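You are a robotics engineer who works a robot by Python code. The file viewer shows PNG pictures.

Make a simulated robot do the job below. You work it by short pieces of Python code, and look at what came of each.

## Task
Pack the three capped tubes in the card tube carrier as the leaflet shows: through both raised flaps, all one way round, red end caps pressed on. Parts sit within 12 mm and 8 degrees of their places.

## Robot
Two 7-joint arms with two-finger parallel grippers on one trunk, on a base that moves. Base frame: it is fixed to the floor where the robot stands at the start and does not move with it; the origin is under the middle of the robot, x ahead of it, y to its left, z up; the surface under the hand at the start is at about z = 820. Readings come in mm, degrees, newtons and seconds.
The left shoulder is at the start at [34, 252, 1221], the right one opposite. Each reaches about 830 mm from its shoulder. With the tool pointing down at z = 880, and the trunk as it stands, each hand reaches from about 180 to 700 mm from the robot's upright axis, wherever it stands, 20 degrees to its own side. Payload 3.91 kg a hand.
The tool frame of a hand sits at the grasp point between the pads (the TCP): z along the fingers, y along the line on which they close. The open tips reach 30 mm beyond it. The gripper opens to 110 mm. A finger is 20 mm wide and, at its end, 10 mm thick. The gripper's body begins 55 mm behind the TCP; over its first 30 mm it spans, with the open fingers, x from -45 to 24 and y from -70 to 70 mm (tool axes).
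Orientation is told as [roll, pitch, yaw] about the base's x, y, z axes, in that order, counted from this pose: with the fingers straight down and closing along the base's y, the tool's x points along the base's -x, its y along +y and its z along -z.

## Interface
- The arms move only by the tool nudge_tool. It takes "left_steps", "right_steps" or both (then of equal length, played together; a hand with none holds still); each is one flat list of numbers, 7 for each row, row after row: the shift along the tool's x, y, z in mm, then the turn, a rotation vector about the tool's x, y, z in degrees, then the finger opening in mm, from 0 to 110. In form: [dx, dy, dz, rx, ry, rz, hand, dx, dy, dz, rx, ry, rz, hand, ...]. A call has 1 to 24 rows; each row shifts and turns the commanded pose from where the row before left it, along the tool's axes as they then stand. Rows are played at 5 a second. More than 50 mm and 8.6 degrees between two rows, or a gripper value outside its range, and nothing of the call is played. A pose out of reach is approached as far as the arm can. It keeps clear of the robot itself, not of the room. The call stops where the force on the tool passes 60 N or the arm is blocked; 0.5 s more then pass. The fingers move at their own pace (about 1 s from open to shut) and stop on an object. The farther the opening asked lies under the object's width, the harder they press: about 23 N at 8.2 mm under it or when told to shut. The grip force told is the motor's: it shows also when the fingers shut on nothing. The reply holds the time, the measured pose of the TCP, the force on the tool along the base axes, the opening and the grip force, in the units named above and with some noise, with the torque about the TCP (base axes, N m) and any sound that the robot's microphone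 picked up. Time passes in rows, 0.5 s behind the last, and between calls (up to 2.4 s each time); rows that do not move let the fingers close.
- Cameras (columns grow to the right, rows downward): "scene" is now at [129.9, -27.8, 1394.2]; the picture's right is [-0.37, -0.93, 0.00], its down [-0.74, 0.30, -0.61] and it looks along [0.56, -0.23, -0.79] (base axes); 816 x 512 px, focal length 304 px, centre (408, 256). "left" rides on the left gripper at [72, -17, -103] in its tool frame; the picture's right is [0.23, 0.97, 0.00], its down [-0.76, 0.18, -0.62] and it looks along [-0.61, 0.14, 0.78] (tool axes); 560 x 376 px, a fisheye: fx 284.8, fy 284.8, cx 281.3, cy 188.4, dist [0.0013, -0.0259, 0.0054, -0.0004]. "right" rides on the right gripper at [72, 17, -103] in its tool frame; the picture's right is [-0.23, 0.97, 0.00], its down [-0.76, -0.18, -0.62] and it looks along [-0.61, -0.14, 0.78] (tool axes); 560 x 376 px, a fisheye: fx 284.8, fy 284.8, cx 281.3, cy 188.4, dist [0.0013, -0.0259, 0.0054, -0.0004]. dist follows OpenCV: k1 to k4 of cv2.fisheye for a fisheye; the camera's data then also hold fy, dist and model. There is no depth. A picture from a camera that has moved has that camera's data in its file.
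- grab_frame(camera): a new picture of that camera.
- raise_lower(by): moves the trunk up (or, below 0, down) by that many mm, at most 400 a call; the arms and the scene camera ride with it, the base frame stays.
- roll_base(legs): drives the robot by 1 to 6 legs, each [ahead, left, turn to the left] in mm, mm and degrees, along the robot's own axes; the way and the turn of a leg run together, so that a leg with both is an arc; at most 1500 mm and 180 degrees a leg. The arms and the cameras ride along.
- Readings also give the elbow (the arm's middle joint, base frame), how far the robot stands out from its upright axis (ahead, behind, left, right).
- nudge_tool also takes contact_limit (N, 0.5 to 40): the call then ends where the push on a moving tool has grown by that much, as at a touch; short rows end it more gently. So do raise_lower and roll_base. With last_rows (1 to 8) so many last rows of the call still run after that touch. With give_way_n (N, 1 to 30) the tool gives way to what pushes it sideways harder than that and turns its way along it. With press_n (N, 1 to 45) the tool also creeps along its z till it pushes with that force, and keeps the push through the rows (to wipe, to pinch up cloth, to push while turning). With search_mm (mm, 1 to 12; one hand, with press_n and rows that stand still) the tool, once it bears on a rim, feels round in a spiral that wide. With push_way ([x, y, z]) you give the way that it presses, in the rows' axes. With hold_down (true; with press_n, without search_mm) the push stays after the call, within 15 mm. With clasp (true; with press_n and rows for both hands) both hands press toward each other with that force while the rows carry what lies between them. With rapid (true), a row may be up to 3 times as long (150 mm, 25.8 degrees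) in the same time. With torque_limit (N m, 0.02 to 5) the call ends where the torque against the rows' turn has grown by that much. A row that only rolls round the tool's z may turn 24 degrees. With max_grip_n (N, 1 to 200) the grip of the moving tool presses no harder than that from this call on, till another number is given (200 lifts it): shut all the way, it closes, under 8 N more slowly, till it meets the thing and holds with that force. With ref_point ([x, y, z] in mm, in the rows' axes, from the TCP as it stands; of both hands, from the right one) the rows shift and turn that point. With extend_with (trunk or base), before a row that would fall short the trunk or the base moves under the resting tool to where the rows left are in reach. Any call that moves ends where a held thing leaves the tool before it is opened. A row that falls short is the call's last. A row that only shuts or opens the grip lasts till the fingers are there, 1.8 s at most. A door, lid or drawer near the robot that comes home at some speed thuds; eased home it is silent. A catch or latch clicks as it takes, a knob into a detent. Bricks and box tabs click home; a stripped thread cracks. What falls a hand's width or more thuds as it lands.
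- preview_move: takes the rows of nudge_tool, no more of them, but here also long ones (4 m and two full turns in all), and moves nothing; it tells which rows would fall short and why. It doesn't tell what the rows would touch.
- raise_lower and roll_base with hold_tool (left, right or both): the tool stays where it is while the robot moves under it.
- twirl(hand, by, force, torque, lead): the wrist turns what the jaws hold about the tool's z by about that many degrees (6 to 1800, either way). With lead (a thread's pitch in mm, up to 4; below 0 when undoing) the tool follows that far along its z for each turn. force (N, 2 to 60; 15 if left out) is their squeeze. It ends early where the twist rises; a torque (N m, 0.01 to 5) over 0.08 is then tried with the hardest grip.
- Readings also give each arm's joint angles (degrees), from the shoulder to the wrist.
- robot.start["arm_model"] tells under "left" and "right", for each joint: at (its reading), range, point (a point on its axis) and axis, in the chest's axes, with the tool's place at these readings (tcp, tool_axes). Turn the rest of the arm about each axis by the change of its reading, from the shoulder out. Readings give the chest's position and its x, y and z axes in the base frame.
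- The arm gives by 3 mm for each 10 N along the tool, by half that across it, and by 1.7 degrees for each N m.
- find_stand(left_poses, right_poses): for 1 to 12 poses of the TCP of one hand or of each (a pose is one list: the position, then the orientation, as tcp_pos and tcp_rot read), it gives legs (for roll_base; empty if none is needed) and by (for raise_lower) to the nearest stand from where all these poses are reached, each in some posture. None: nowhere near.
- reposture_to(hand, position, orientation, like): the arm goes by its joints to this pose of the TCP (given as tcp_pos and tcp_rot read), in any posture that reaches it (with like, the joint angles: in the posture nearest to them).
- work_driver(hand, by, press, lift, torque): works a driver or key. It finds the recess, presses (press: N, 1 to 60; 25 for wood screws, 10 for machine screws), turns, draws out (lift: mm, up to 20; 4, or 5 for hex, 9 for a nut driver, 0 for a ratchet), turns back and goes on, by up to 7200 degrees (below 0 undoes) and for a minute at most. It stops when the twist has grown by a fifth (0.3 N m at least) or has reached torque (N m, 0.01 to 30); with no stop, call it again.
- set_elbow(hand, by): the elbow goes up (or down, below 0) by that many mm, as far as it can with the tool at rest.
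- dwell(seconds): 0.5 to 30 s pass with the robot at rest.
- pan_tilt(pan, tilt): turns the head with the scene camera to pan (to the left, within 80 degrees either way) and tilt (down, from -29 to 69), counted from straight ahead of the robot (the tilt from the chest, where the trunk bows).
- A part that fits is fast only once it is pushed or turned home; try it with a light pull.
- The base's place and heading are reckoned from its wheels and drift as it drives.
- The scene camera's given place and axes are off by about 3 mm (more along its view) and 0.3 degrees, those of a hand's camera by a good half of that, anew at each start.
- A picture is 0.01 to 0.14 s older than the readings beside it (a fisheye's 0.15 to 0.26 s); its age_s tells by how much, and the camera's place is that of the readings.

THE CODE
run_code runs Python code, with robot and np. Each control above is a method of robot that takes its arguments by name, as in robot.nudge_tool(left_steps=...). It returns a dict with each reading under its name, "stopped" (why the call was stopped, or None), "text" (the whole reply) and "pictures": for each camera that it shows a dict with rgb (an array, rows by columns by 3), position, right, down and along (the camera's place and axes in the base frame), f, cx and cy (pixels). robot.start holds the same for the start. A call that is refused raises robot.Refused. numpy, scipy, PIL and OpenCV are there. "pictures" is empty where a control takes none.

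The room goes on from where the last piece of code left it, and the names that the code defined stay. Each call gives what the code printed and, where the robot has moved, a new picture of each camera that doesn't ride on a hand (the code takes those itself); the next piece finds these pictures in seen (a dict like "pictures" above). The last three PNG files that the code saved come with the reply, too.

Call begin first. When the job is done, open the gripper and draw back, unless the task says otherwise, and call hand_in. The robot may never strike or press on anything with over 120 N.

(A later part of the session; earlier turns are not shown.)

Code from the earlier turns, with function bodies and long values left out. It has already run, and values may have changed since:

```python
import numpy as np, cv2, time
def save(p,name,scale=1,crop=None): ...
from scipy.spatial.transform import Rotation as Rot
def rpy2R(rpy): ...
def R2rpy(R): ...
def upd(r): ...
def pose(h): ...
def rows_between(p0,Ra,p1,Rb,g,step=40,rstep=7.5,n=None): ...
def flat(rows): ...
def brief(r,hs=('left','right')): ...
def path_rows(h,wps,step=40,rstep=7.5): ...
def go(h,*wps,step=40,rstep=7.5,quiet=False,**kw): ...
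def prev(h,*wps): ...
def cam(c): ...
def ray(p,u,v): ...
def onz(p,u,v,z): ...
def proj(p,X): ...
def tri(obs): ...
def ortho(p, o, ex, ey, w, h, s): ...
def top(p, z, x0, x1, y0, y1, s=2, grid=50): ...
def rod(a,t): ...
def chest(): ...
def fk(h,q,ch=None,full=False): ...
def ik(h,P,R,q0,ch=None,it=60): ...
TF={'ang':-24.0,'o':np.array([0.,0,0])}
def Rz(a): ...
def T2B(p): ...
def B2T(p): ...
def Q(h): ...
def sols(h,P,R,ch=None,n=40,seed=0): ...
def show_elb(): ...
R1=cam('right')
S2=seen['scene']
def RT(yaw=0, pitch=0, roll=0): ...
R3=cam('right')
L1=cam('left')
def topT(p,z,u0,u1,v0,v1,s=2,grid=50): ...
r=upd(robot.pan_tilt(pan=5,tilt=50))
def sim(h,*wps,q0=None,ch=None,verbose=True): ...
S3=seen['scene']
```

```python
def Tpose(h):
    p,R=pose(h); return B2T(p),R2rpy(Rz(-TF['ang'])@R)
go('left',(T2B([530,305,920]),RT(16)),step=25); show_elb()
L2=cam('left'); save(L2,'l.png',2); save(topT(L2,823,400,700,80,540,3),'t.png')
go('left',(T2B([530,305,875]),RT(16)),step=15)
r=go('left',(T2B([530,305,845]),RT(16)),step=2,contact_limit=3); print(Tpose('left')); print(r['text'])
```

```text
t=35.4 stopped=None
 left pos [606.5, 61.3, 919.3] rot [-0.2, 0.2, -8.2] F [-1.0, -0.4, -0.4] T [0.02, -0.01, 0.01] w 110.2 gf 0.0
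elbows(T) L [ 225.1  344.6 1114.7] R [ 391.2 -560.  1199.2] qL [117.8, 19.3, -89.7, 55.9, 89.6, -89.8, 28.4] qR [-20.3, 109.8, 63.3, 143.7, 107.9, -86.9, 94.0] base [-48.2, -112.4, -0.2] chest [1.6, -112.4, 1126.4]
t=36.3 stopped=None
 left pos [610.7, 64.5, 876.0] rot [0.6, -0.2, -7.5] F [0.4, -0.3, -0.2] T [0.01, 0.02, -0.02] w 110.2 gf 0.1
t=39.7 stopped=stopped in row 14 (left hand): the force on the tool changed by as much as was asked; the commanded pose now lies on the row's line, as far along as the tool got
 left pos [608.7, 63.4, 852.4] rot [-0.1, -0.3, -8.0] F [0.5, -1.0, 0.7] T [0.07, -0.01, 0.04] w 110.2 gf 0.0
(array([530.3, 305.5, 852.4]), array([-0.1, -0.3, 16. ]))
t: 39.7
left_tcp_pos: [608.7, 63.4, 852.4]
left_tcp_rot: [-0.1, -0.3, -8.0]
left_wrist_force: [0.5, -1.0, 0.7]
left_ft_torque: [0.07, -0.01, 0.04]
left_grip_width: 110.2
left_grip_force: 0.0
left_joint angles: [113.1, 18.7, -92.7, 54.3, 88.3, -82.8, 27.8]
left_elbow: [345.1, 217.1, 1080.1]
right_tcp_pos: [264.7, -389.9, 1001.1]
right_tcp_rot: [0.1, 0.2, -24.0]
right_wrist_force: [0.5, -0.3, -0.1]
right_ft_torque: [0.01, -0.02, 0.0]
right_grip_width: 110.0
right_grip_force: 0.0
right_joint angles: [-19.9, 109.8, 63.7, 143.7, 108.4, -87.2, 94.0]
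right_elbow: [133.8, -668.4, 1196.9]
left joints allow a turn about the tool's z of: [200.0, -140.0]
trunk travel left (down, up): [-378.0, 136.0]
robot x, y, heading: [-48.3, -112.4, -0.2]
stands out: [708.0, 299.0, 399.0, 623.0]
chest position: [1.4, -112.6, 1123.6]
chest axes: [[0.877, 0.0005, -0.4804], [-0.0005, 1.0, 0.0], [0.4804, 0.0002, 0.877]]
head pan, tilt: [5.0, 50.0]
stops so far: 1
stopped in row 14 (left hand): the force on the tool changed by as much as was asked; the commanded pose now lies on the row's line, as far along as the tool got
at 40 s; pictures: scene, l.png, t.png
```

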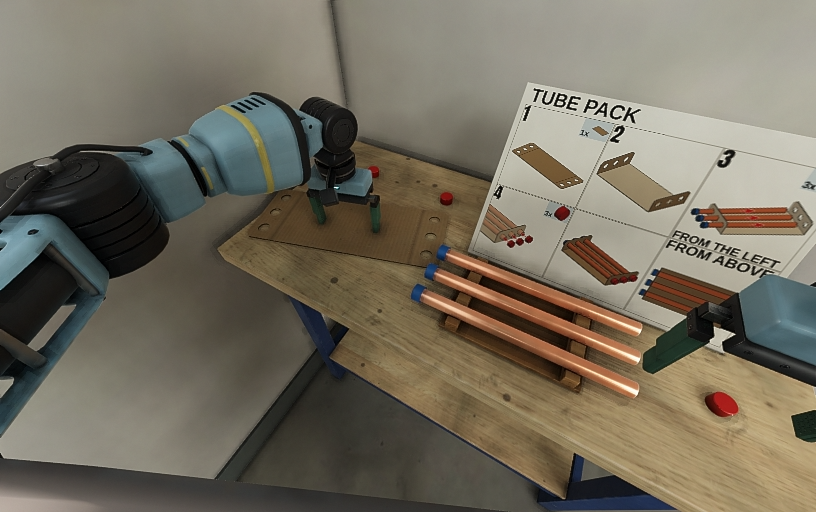

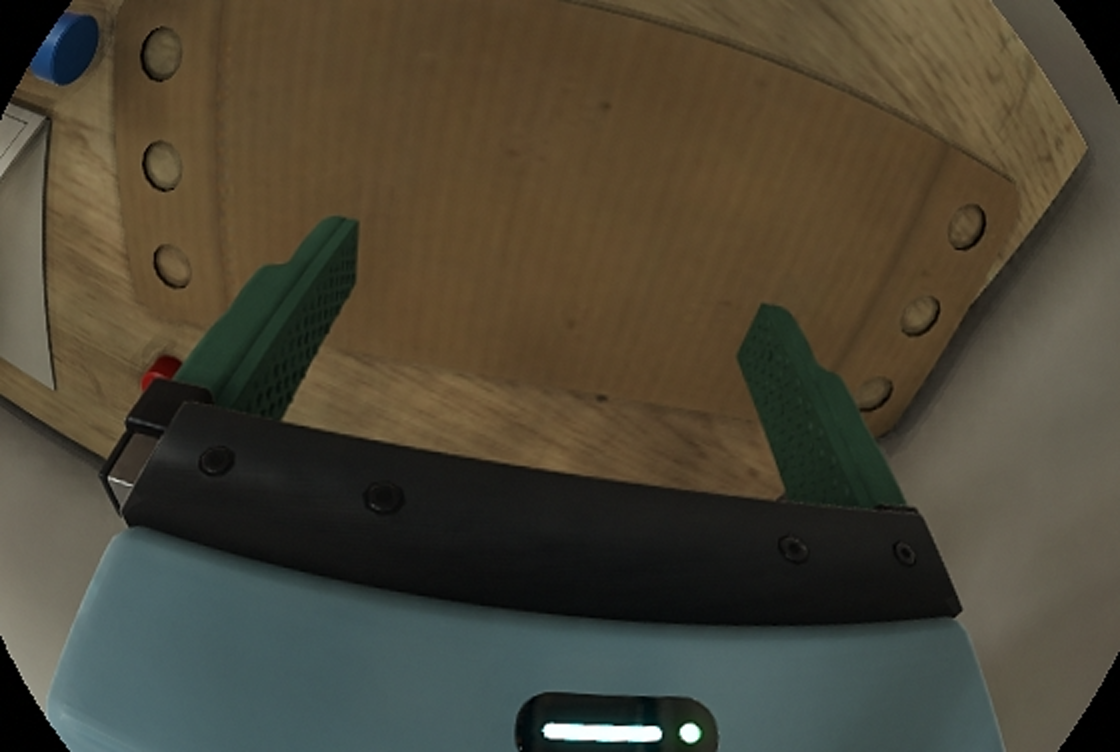

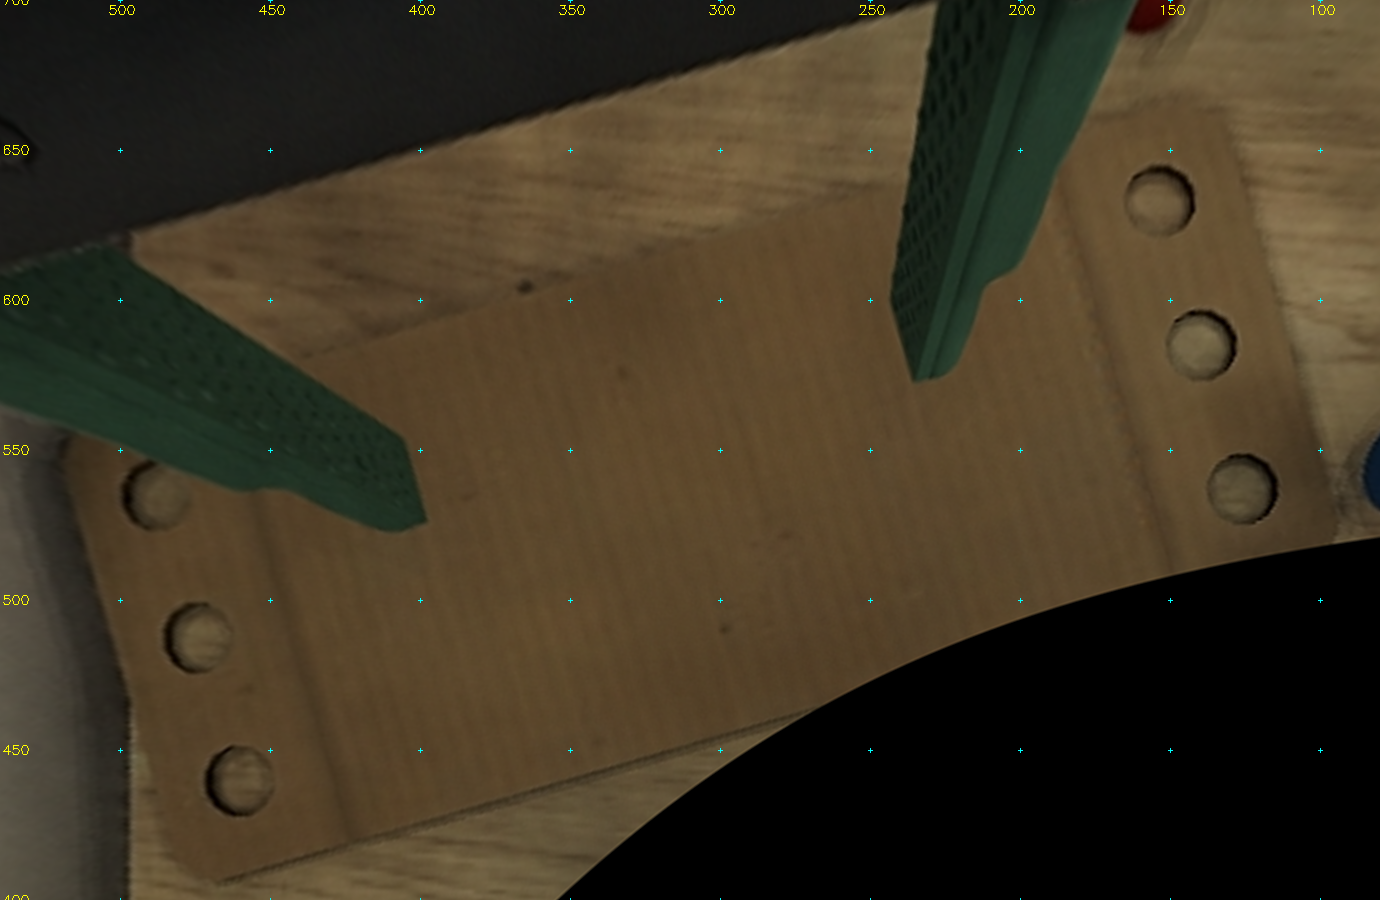

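```python
r=go('left',(T2B([490,290,852.4]),RT(16)),step=6,press_n=6); print(Tpose('left')); show_elb()
L3=cam('left'); save(topT(L3,822.5,380,650,80,540,3),'t.png')
```

```text
t=41.7 stopped=None
 left pos [566.1, 66.2, 853.5] rot [0.0, -0.1, -8.1] F [2.9, -0.3, 6.4] T [0.07, -0.06, -0.02] w 110.1 gf 0.0
(array([490.2, 290.7, 853.5]), array([ 0. , -0.1, 15.9]))
elbows(T) L [ 194.   371.7 1078. ] R [ 394.1 -556.2 1196.9] qL [112.7, 26.3, -92.5, 71.0, 86.6, -83.3, 36.8] qR [-19.8, 109.8, 63.7, 143.7, 108.4, -87.2, 94.0] base [-48.2, -112.4, -0.2] chest [1.5, -113.4, 1123.4]
at 42 s; pictures: scene, t.png
```

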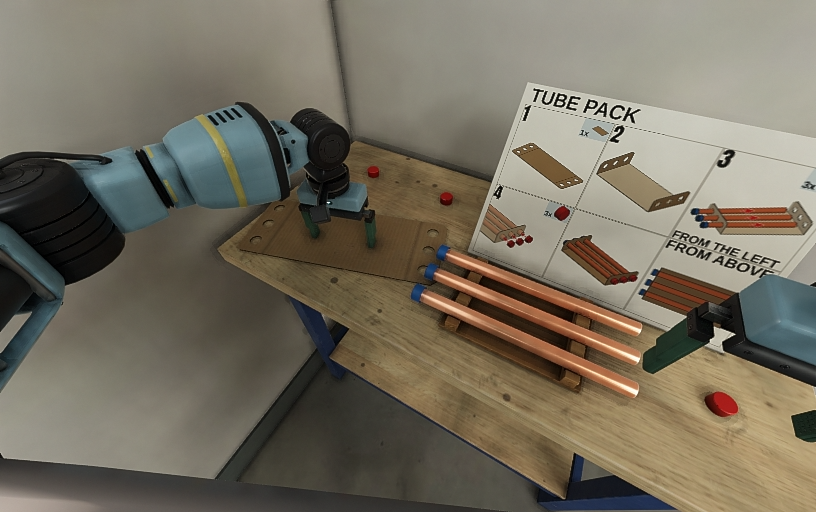

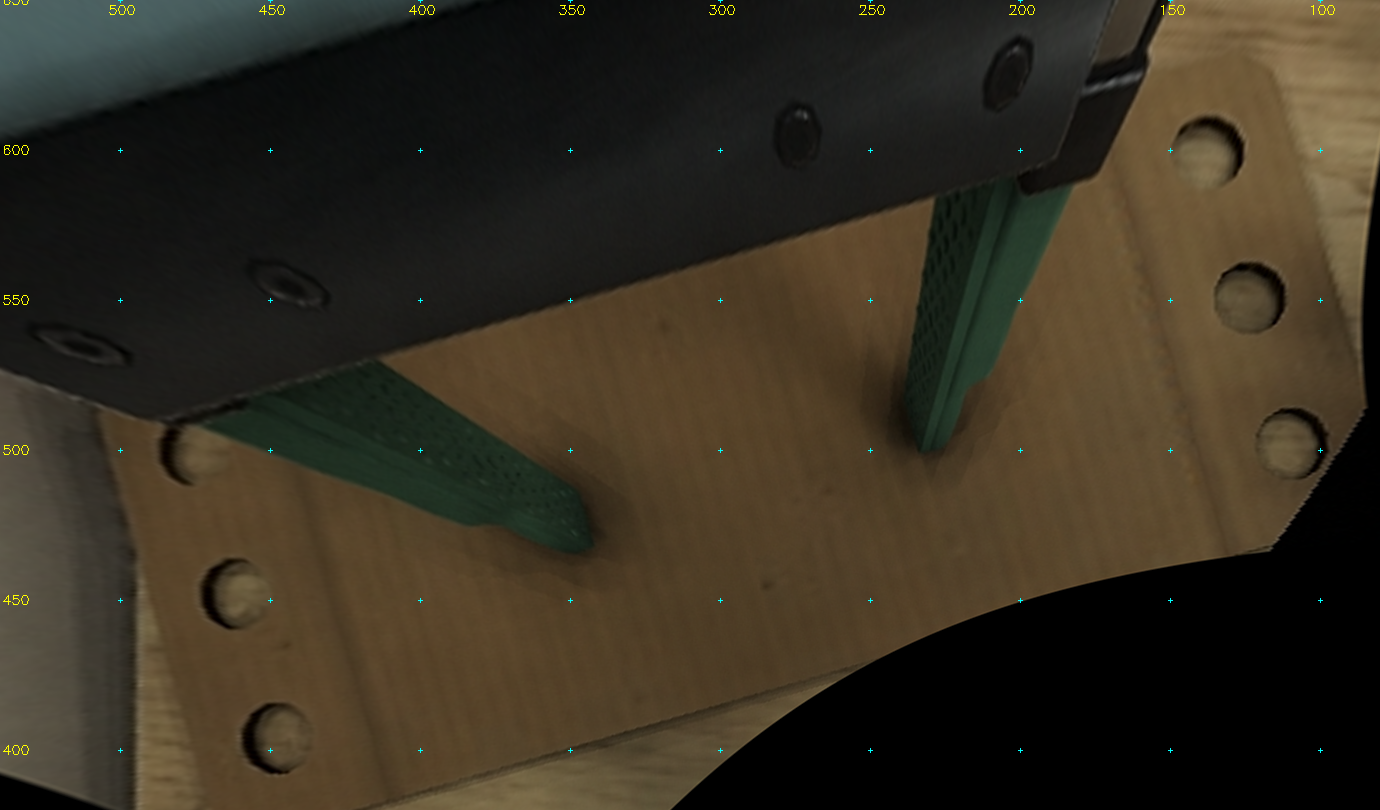

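```python
r=go('left',(T2B([440,290,853.5]),RT(-45)),step=6,rstep=3,press_n=6); print(Tpose('left')); show_elb()
L3=cam('left'); save(L3,'l.png',2)
S4=cam('scene'); save(topT(S4,824,240,760,0,540,2),'t.png')
```

```text
t=46.3 stopped=None
 left pos [519.3, 85.9, 853.5] rot [0.0, 0.0, -68.8] F [1.8, -0.5, 5.5] T [-0.05, -0.03, 0.14] w 110.1 gf 0.0
(array([439.5, 289.7, 853.5]), array([  0. ,   0. , -44.8]))
elbows(T) L [ 157.2  404.5 1079.9] R [ 394.1 -556.2 1196.9] qL [111.6, 35.3, -91.5, 86.5, 84.6, -84.0, -17.2] qR [-19.8, 109.8, 63.7, 143.7, 108.4, -87.2, 94.0] base [-48.2, -112.4, -0.2] chest [1.6, -113.4, 1123.4]
at 46 s; pictures: scene, l.png, t.png
```

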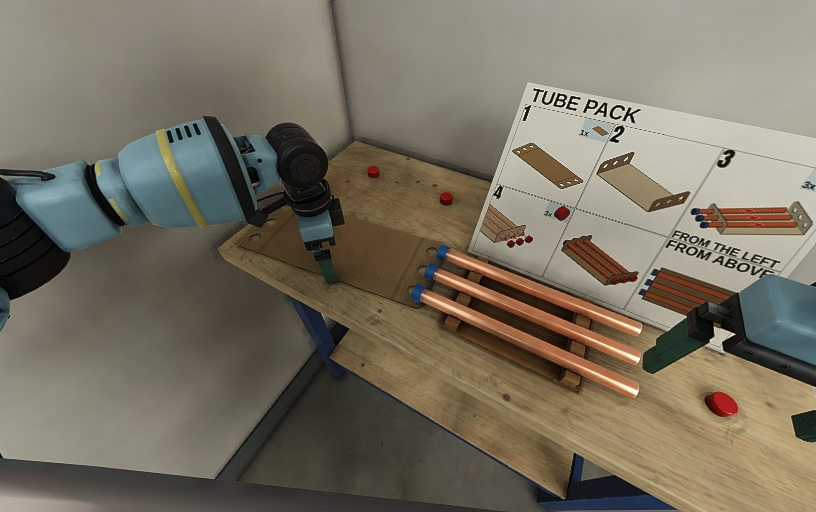

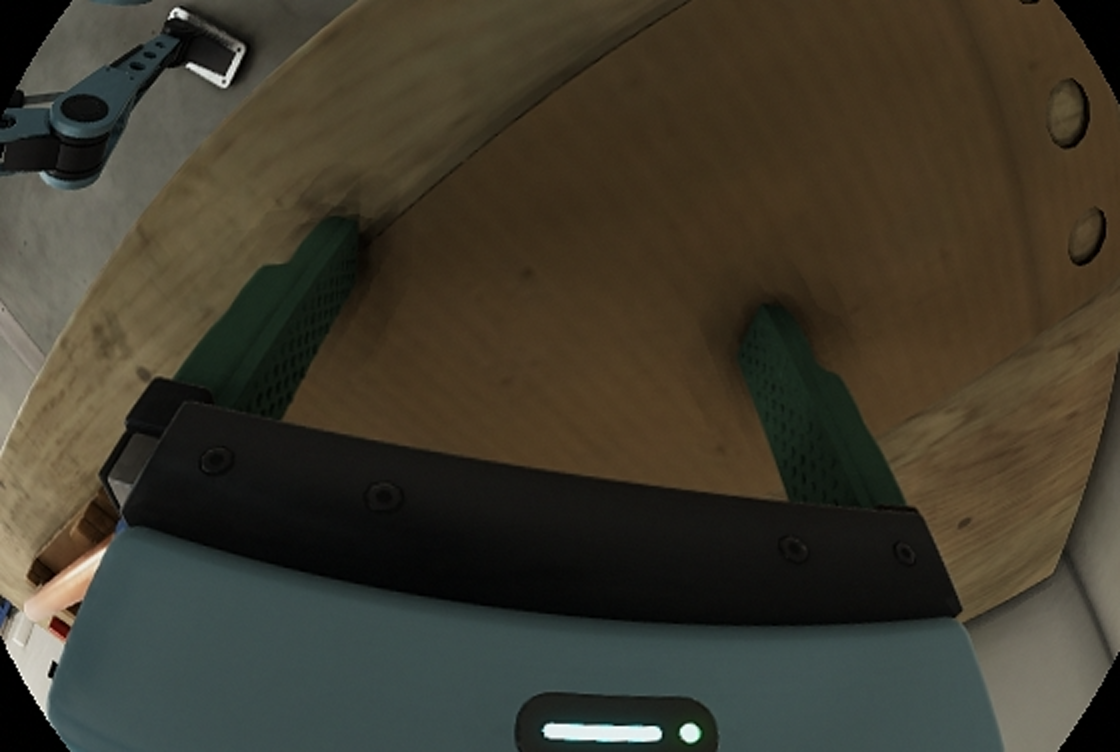

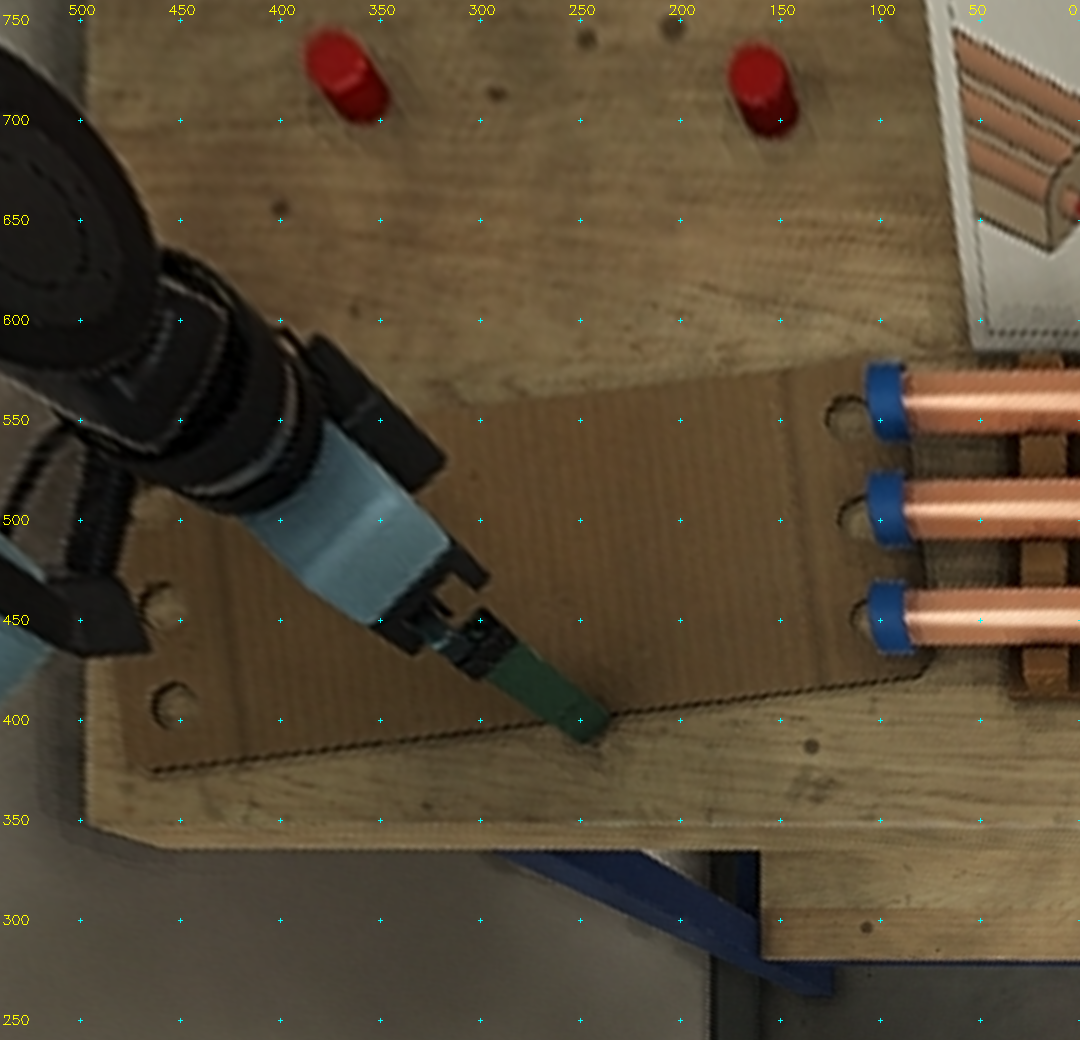

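```python
p,_=Tpose('left')
go('left',(T2B([p[0],p[1],880]),RT(-45)),(T2B([490,260,940]),RT(7),0),step=25); show_elb()
L4=cam('left'); save(topT(L4,824,330,680,40,540,2.6),'t.png')
```

```text
t=48.4 stopped=None
 left pos [553.2, 37.8, 937.4] rot [-0.1, 0.2, -17.2] F [0.5, -0.4, 0.4] T [-0.01, -0.01, -0.01] w 0.0 gf 18.4
elbows(T) L [ 201.8  365.2 1110.5] R [ 394.1 -556.2 1196.9] qL [118.1, 25.1, -86.5, 75.0, 88.9, -93.1, 32.6] qR [-19.8, 109.8, 63.8, 143.7, 108.5, -87.3, 94.0] base [-48.3, -112.4, -0.2] chest [1.9, -113.3, 1123.1]
at 48 s; pictures: scene, t.png
```

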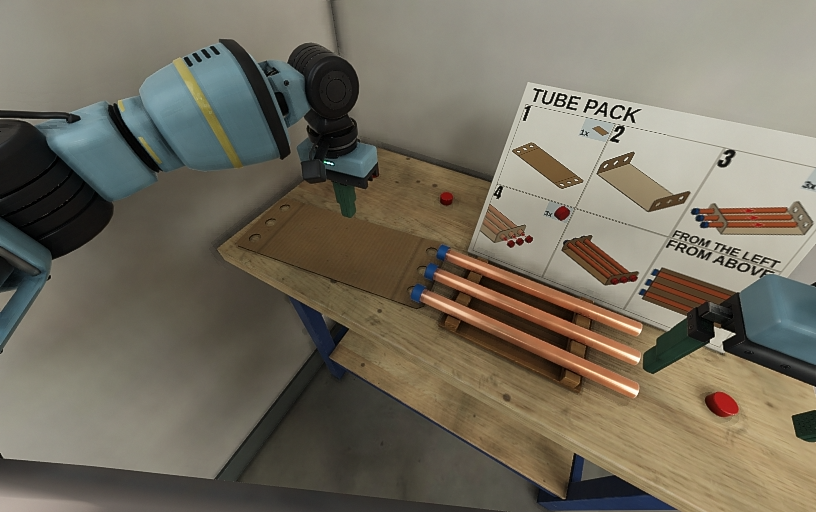

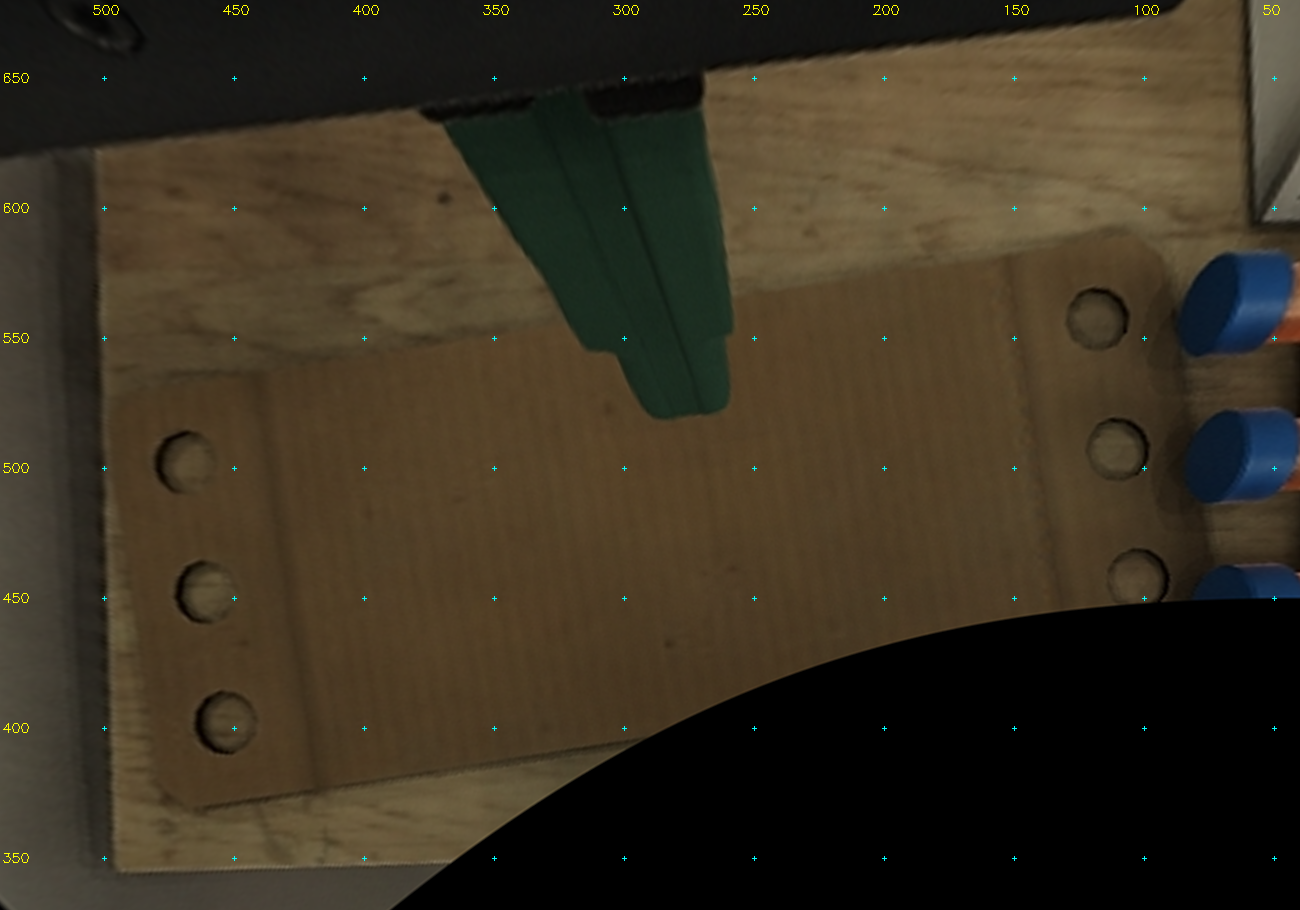

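```python
def look(c,w=0.8):
    upd(robot.dwell(seconds=w)); return cam(c)
L4b=look('left'); print(L4['position'],L4b['position'],L4['along']*100,L4b['along']*100)
save(topT(L4b,824,330,680,40,540,2.6),'t.png')
go('left',(T2B([603,182,900]),RT(9),0),step=25); go('left',(T2B([603,182,865]),RT(9),0),step=10); upd(robot.dwell(seconds=.5))
r=go('left',(T2B([603,182,843]),RT(9)),step=1,contact_limit=2.5); print(Tpose('left')); show_elb()
L5=look('left'); save(L5,'l.png',2)
```

```text
[ 480.    44.9 1042.4] [ 479.7   43.3 1040.3] [ 61.7  -4.4 -78.5] [ 62.   -4.8 -78.4]
t=51.2 stopped=None
 left pos [626.2, -78.1, 901.7] rot [-0.1, -0.2, -15.4] F [0.1, -0.2, -0.1] T [0.0, -0.03, 0.03] w 0.0 gf 17.7
t=52.4 stopped=None
 left pos [621.1, -78.4, 871.8] rot [-0.1, 0.0, -14.8] F [0.3, -0.3, -0.2] T [0.02, -0.01, 0.01] w 0.0 gf 18.1
  >> left hand out of reach, approached as far as the arm can: row 4 (row 4: the arm is stretched; short by 10.0 mm and 0.0 degrees)
t=59.5 stopped=stopped in row 4 (left hand): the force on the tool changed by as much as was asked; the commanded pose now lies on the row's line, as far along as the tool got
 left pos [619.1, -76.0, 850.2] rot [0.3, 0.0, -14.8] F [0.2, -0.2, 0.4] T [-0.01, 0.01, 0.01] w 0.0 gf 18.4
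(array([596.5, 182.4, 850.2]), array([0.3, 0. , 9.2]))
elbows(T) L [ 288.7  167.7 1073.3] R [ 394.3 -558.4 1199.2] qL [108.9, -13.1, -73.1, 14.4, 69.0, -85.9, 12.0] qR [-20.5, 109.8, 63.2, 143.8, 107.7, -86.8, 94.0] base [-48.2, -112.4, -0.2] chest [1.2, -114.7, 1126.9]
at 60 s; pictures: scene, t.png, l.png
```

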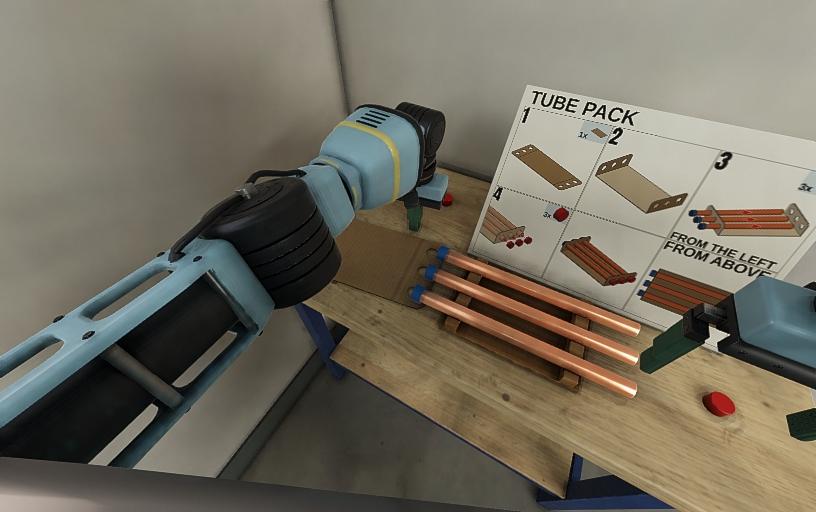

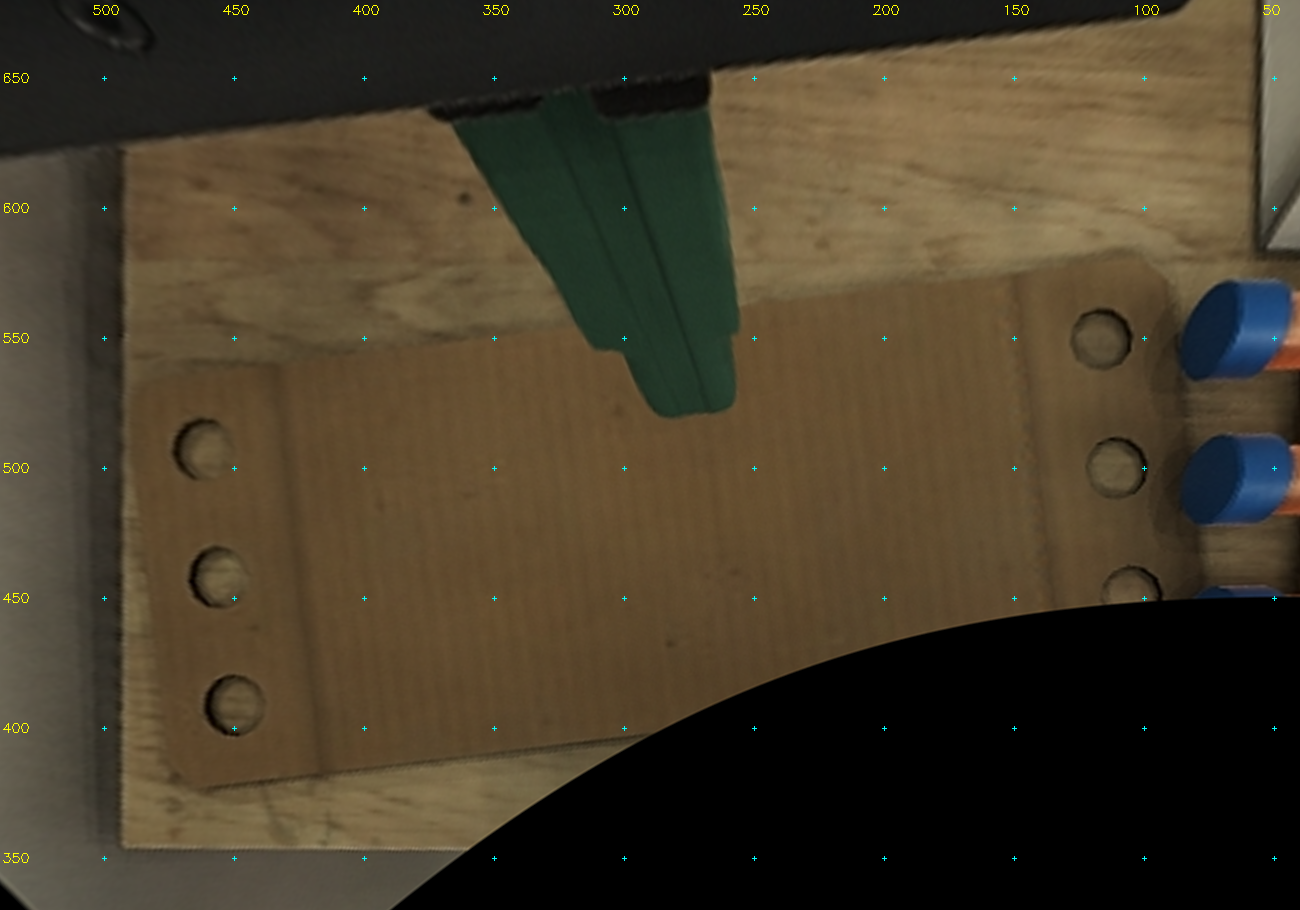

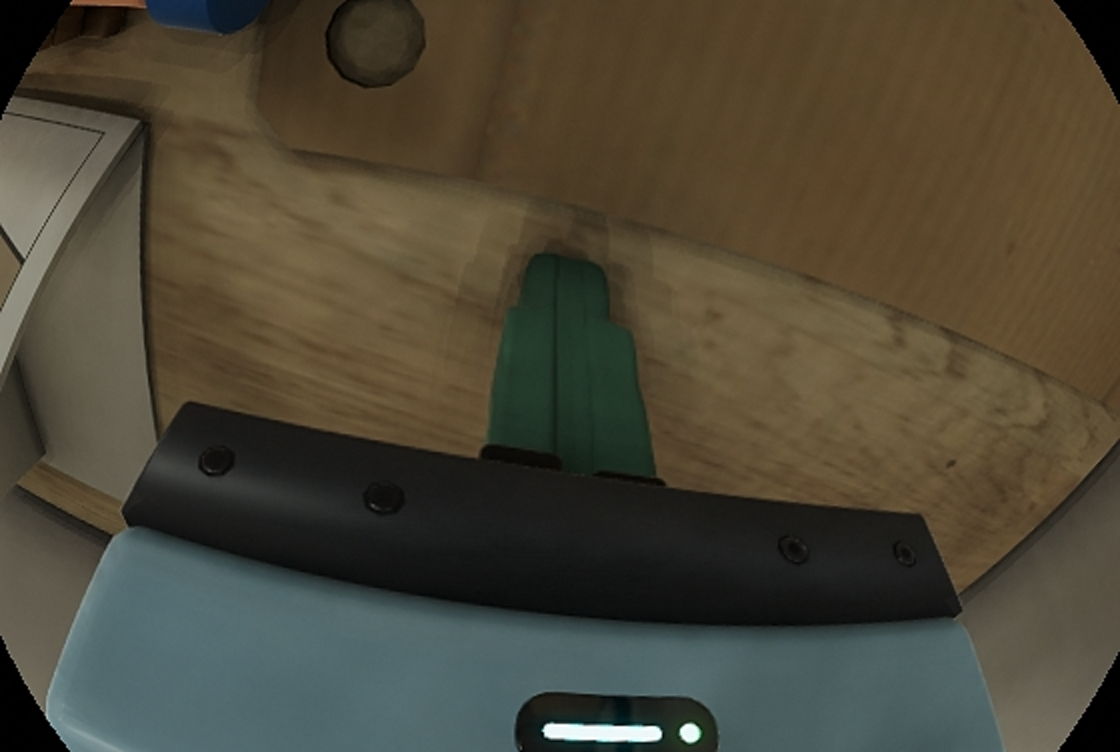

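```python
def arc(P,K,ang):
    return np.array(K,float)+(Rz(ang)@np.r_[np.array(P,float)-K,0])[:2]
z=850.6
P1=np.array([582.5,180.7]);K=np.array([450,521.])
wps=[(T2B([*P1,z]),RT(7))]+[(T2B([*arc(P1,K,-a),z]),RT(7-a)) for a in (4,8,12,16)]
r=go('left',*wps,step=5); print(Tpose('left')); show_elb()
L5=look('left'); save(L5,'l.png',2)
S4=cam('scene'); save(topT(S4,823,240,760,0,540,2),'t.png')
```

```text
t=66.7 stopped=None
 left pos [505.0, -53.3, 851.3] rot [-0.1, -0.2, -33.0] F [0.0, 0.4, 0.5] T [0.03, 0.0, -0.01] w 0.0 gf 18.5
(array([483. , 156.7, 851.3]), array([-0.1, -0.2, -9. ]))
elbows(T) L [ 220.   316.9 1012.5] R [ 394.3 -558.4 1199.2] qL [98.3, 15.4, -73.0, 80.2, 68.8, -97.2, 27.5] qR [-20.5, 109.8, 63.2, 143.8, 107.7, -86.8, 94.0] base [-48.3, -112.4, -0.2] chest [1.3, -114.7, 1126.9]
at 67 s; pictures: scene, l.png, t.png
```

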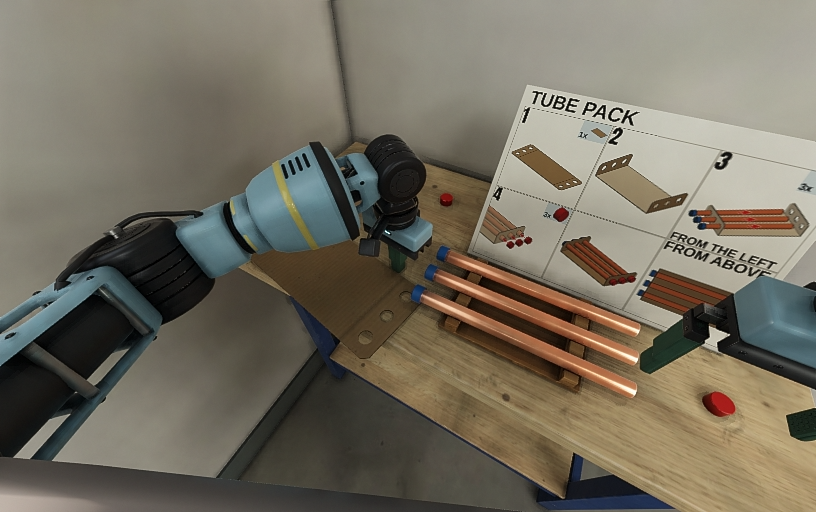

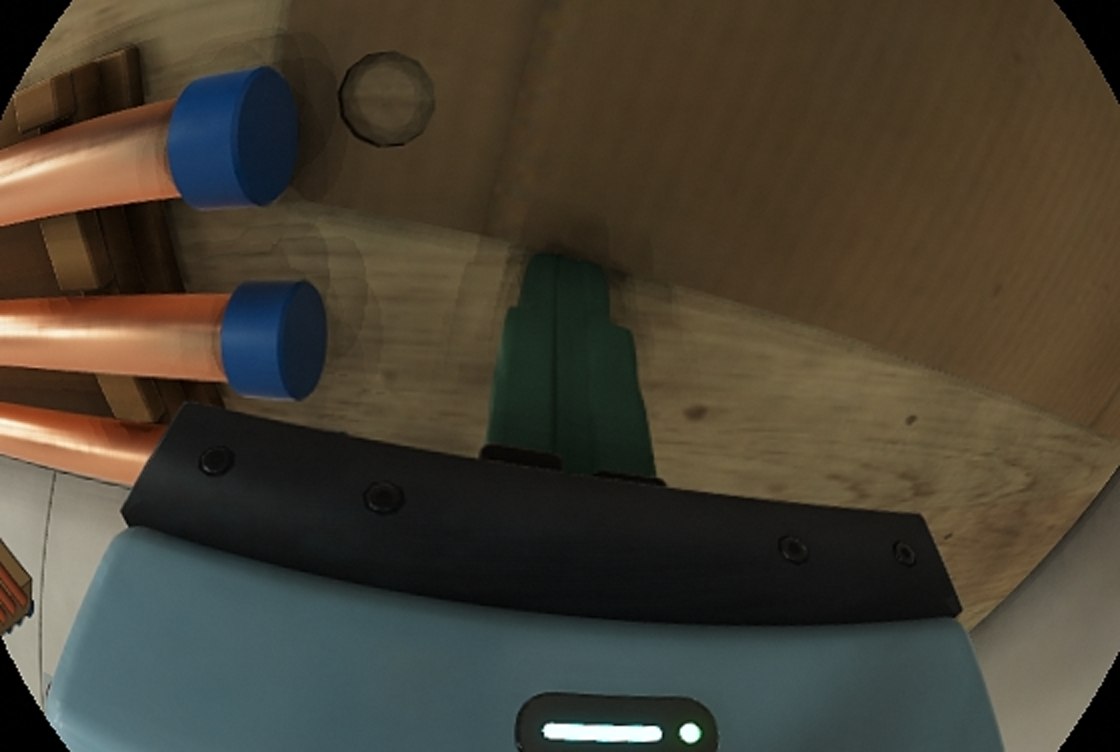

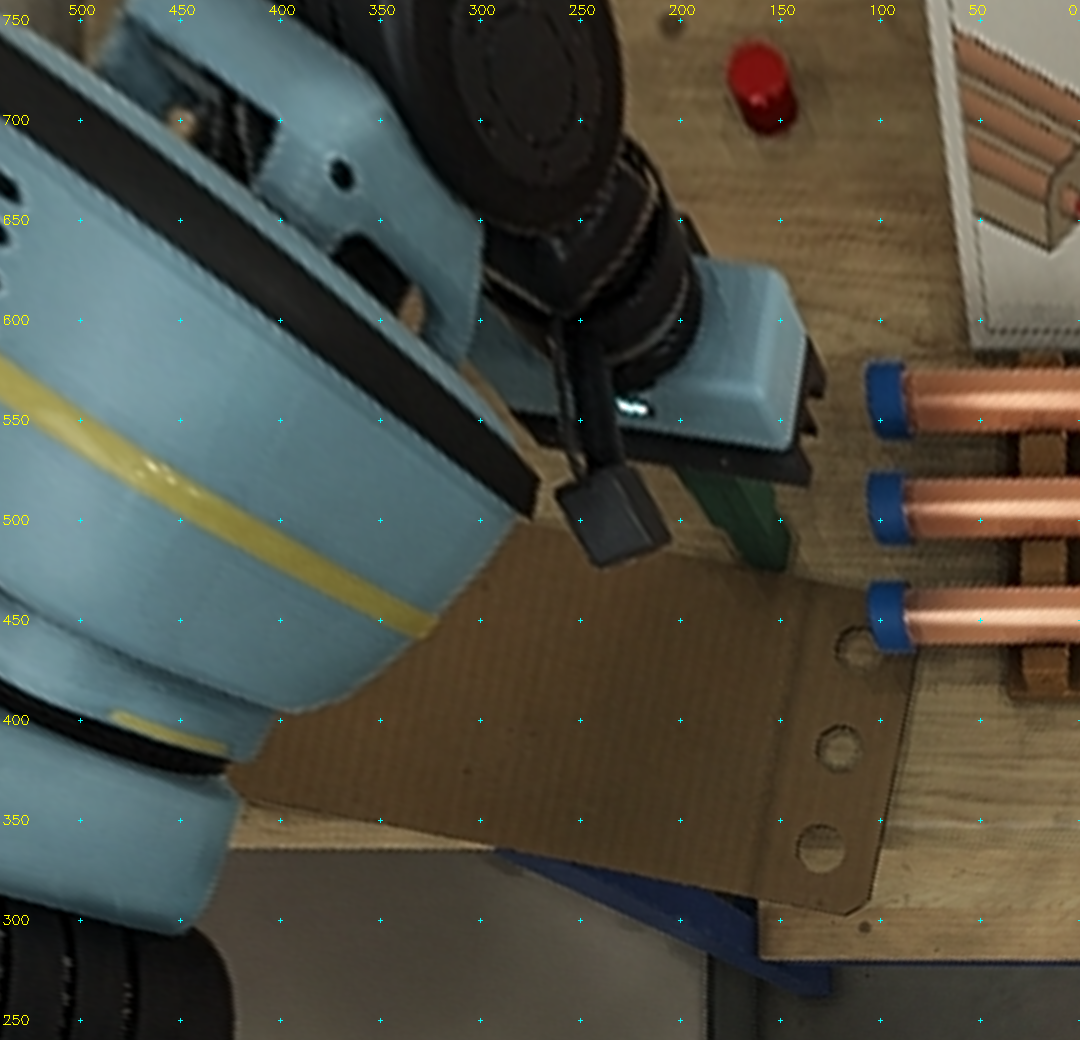

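```python
go('left',(T2B([488,157,900]),RT(-9)),step=20)
wps=[(T2B([430,300,930]),RT(-10)),(T2B([333,380,900]),RT(-10)),(T2B([333,380,851]),RT(-10)),(T2B([420,380,851]),RT(-22))]
sim('left',*wps); prev('left',*wps)
go('left',wps[0],step=25); show_elb()
L4b=look('left'); save(topT(L4b,823,280,630,40,540,2.6),'t.png')
```

```text
t=68.4 stopped=None
 left pos [511.0, -54.5, 899.4] rot [-0.1, 0.4, -33.5] F [-1.0, 0.2, 0.3] T [-0.01, 0.0, 0.01] w 0.0 gf 17.5
ok [ 102.4   35.3  -65.6   89.4   76.4 -104.5   15.5] elbow [ 147.2  402.4 1050.1] wrist [ 430.  300. 1120.] elbow vmax 402
ok [ 94.6  55.6 -63.  102.7  78.5 -99.5   8.9] elbow [  35.8  450.7 1045.2] wrist [ 333.  380. 1090.] elbow vmax 451
ok [ 90.1  55.3 -65.2 101.3  74.8 -93.9   8. ] elbow [  32.   447.2 1028. ] wrist [ 333.  380. 1041.] elbow vmax 449
ok [ 96.2  40.8 -67.6  80.8  72.3 -94.5 -10. ] elbow [ 113.7  416.  1026. ] wrist [ 419.9  380.  1041. ] elbow vmax 434
every row is in reach
t=70.3 stopped=None
 left pos [515.4, 97.9, 929.8] rot [0.2, -0.2, -33.4] F [-0.4, -0.3, -0.2] T [0.03, 0.02, -0.03] w 0.0 gf 17.9
elbows(T) L [ 147.5  405.6 1058.4] R [ 394.3 -558.4 1199.2] qL [103.8, 35.7, -68.0, 89.7, 77.5, -102.8, 16.7] qR [-20.5, 109.8, 63.2, 143.8, 107.6, -86.7, 94.0] base [-48.2, -112.4, -0.2] chest [1.4, -114.9, 1127.1]
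at 71 s; pictures: scene, t.png
```

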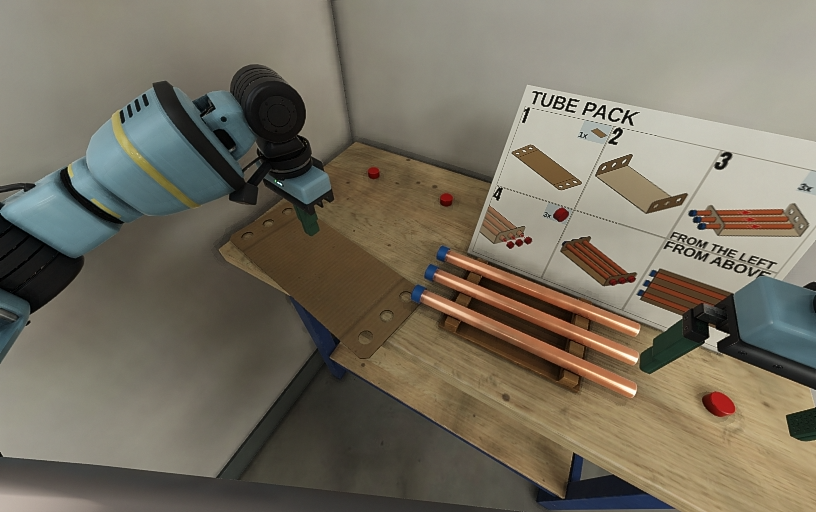

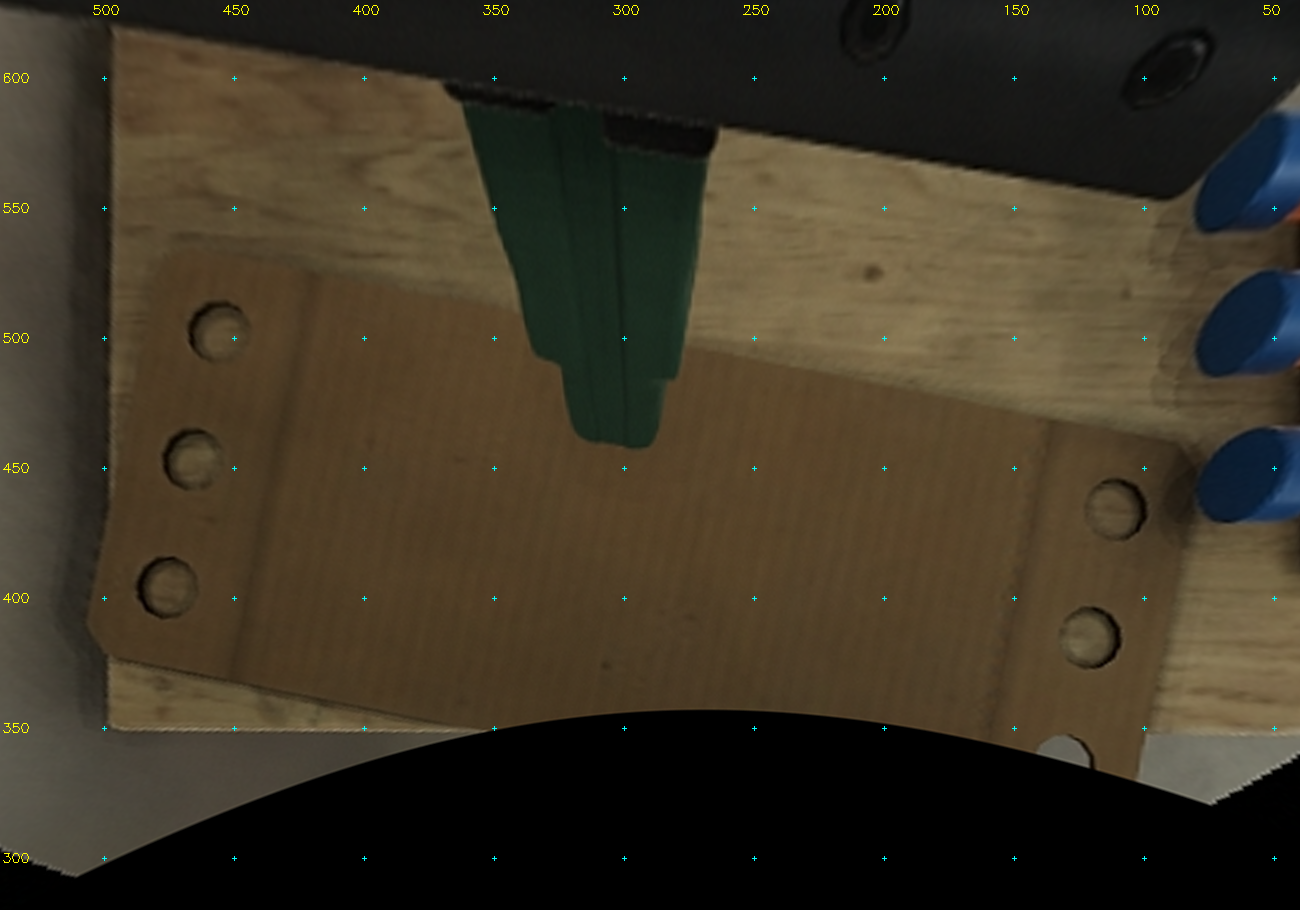

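```python
go('left',(T2B([420,300,880]),RT(-10)),step=20)
r=upd(robot.set_elbow(hand='left',by=-50)); show_elb()
wps=[(T2B([328,372,880]),RT(-10)),(T2B([328,372,851]),RT(-10)),(T2B([420,372,851]),RT(-22))]
sim('left',*wps)
```

```text
t=72.2 stopped=None
 left pos [505.3, 103.8, 877.9] rot [-0.5, 0.0, -34.5] F [0.3, -0.9, -0.4] T [0.02, 0.01, -0.01] w 0.0 gf 18.4
elbows(T) L [134.1 390.9 988.6] R [ 391.7 -558.7 1201. ] qL [88.6, 33.2, -54.2, 91.3, 65.0, -107.2, 12.0] qR [-20.8, 109.8, 63.0, 143.8, 107.3, -86.5, 94.0] base [-48.2, -112.4, -0.2] chest [1.6, -113.2, 1129.4]
ok [  81.    51.6  -48.5  104.5   70.5 -105.1    8. ] elbow [ 34.6 437.5 999.6] wrist [ 328.  372. 1070.] elbow vmax 438
ok [  78.3   51.4  -49.7  103.5   68.2 -101.7    7.1] elbow [ 29.8 434.6 989.8] wrist [ 327.8  371.9 1041. ] elbow vmax 436
ok [  88.2   37.2  -54.8   82.    64.  -101.2  -11.2] elbow [116.3 402.5 994.5] wrist [ 420.  372. 1041.] elbow vmax 426
at 73 s; pictures: scene
```

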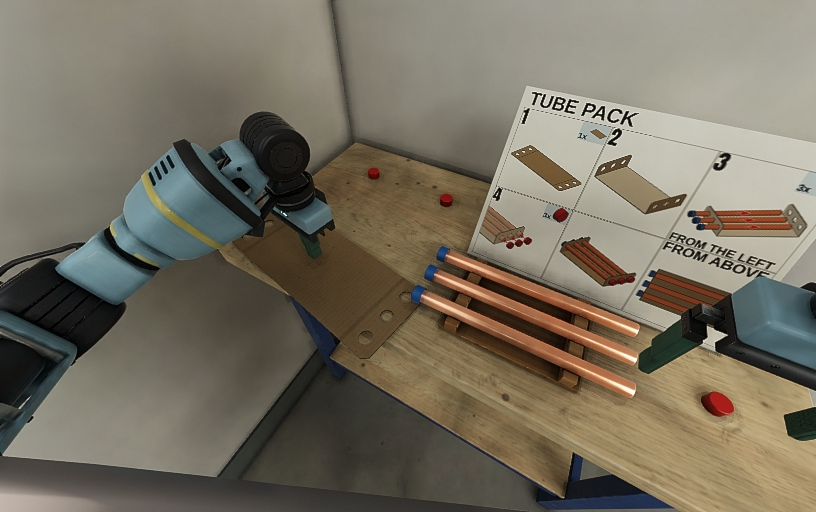

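```python
go('left',wps[0],step=12); show_elb()
go('left',(T2B([328,372,851.3]),RT(-10)),step=6); upd(robot.dwell(seconds=.5)); print(Tpose('left')); show_elb()
go('left',(T2B([342,372,851.3]),RT(-11)),(T2B([418,372,851.0]),RT(-23)),step=5,contact_limit=6); print(Tpose('left')); show_elb()
p,_=Tpose('left')
go('left',(T2B([p[0]-4,p[1],870]),RT(-23)),(T2B([460,290,935]),RT(-23)),step=20)
L4b=look('left'); save(topT(L4b,823,330,680,40,540,2.6),'t.png')
```

```text
t=75.5 stopped=None
 left pos [449.0, 208.2, 883.2] rot [-0.2, -0.1, -33.9] F [0.3, -0.1, -0.4] T [0.0, 0.01, 0.01] w 0.0 gf 18.1
elbows(T) L [  31.3  446.7 1020.7] R [ 391.6 -559.4 1199. ] qL [86.6, 54.3, -55.8, 104.6, 74.5, -101.3, 9.4] qR [-20.6, 109.8, 63.1, 143.8, 107.6, -86.7, 94.0] base [-48.3, -112.4, -0.2] chest [2.1, -112.3, 1127.4]
t=77.0 stopped=None
 left pos [451.6, 205.3, 850.7] rot [0.1, 0.4, -34.0] F [0.2, 0.2, -0.5] T [-0.01, 0.01, 0.01] w 0.0 gf 18.3
(array([329. , 371.1, 850.6]), array([  0.1,   0.4, -10. ]))
elbows(T) L [  32.8  442.8 1004.6] R [ 391.6 -559.4 1199. ] qL [83.9, 53.3, -57.3, 103.2, 71.3, -98.3, 8.8] qR [-20.6, 109.8, 63.1, 143.8, 107.6, -86.7, 94.0] base [-48.2, -112.4, -0.2] chest [2.1, -112.3, 1127.4]
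t=81.8 stopped=None
 left pos [533.1, 169.7, 851.9] rot [0.1, -0.2, -47.0] F [-0.2, -0.7, -0.2] T [0.02, -0.01, -0.03] w 0.0 gf 18.1
(array([418. , 371.9, 851.9]), array([  0.1,  -0.2, -23. ]))
elbows(T) L [ 115.7  410.2 1011.4] R [ 391.6 -559.4 1199. ] qL [92.5, 39.7, -61.8, 82.9, 68.9, -97.6, -10.2] qR [-20.5, 109.8, 63.2, 143.8, 107.7, -86.8, 94.0] base [-48.3, -112.4, -0.2] chest [1.0, -114.1, 1126.4]
t=83.5 stopped=None
 left pos [539.2, 76.8, 934.4] rot [0.1, -0.2, -47.0] F [0.1, 1.1, -0.6] T [0.01, -0.01, -0.01] w 0.0 gf 17.8
at 84 s; pictures: scene, t.png
```

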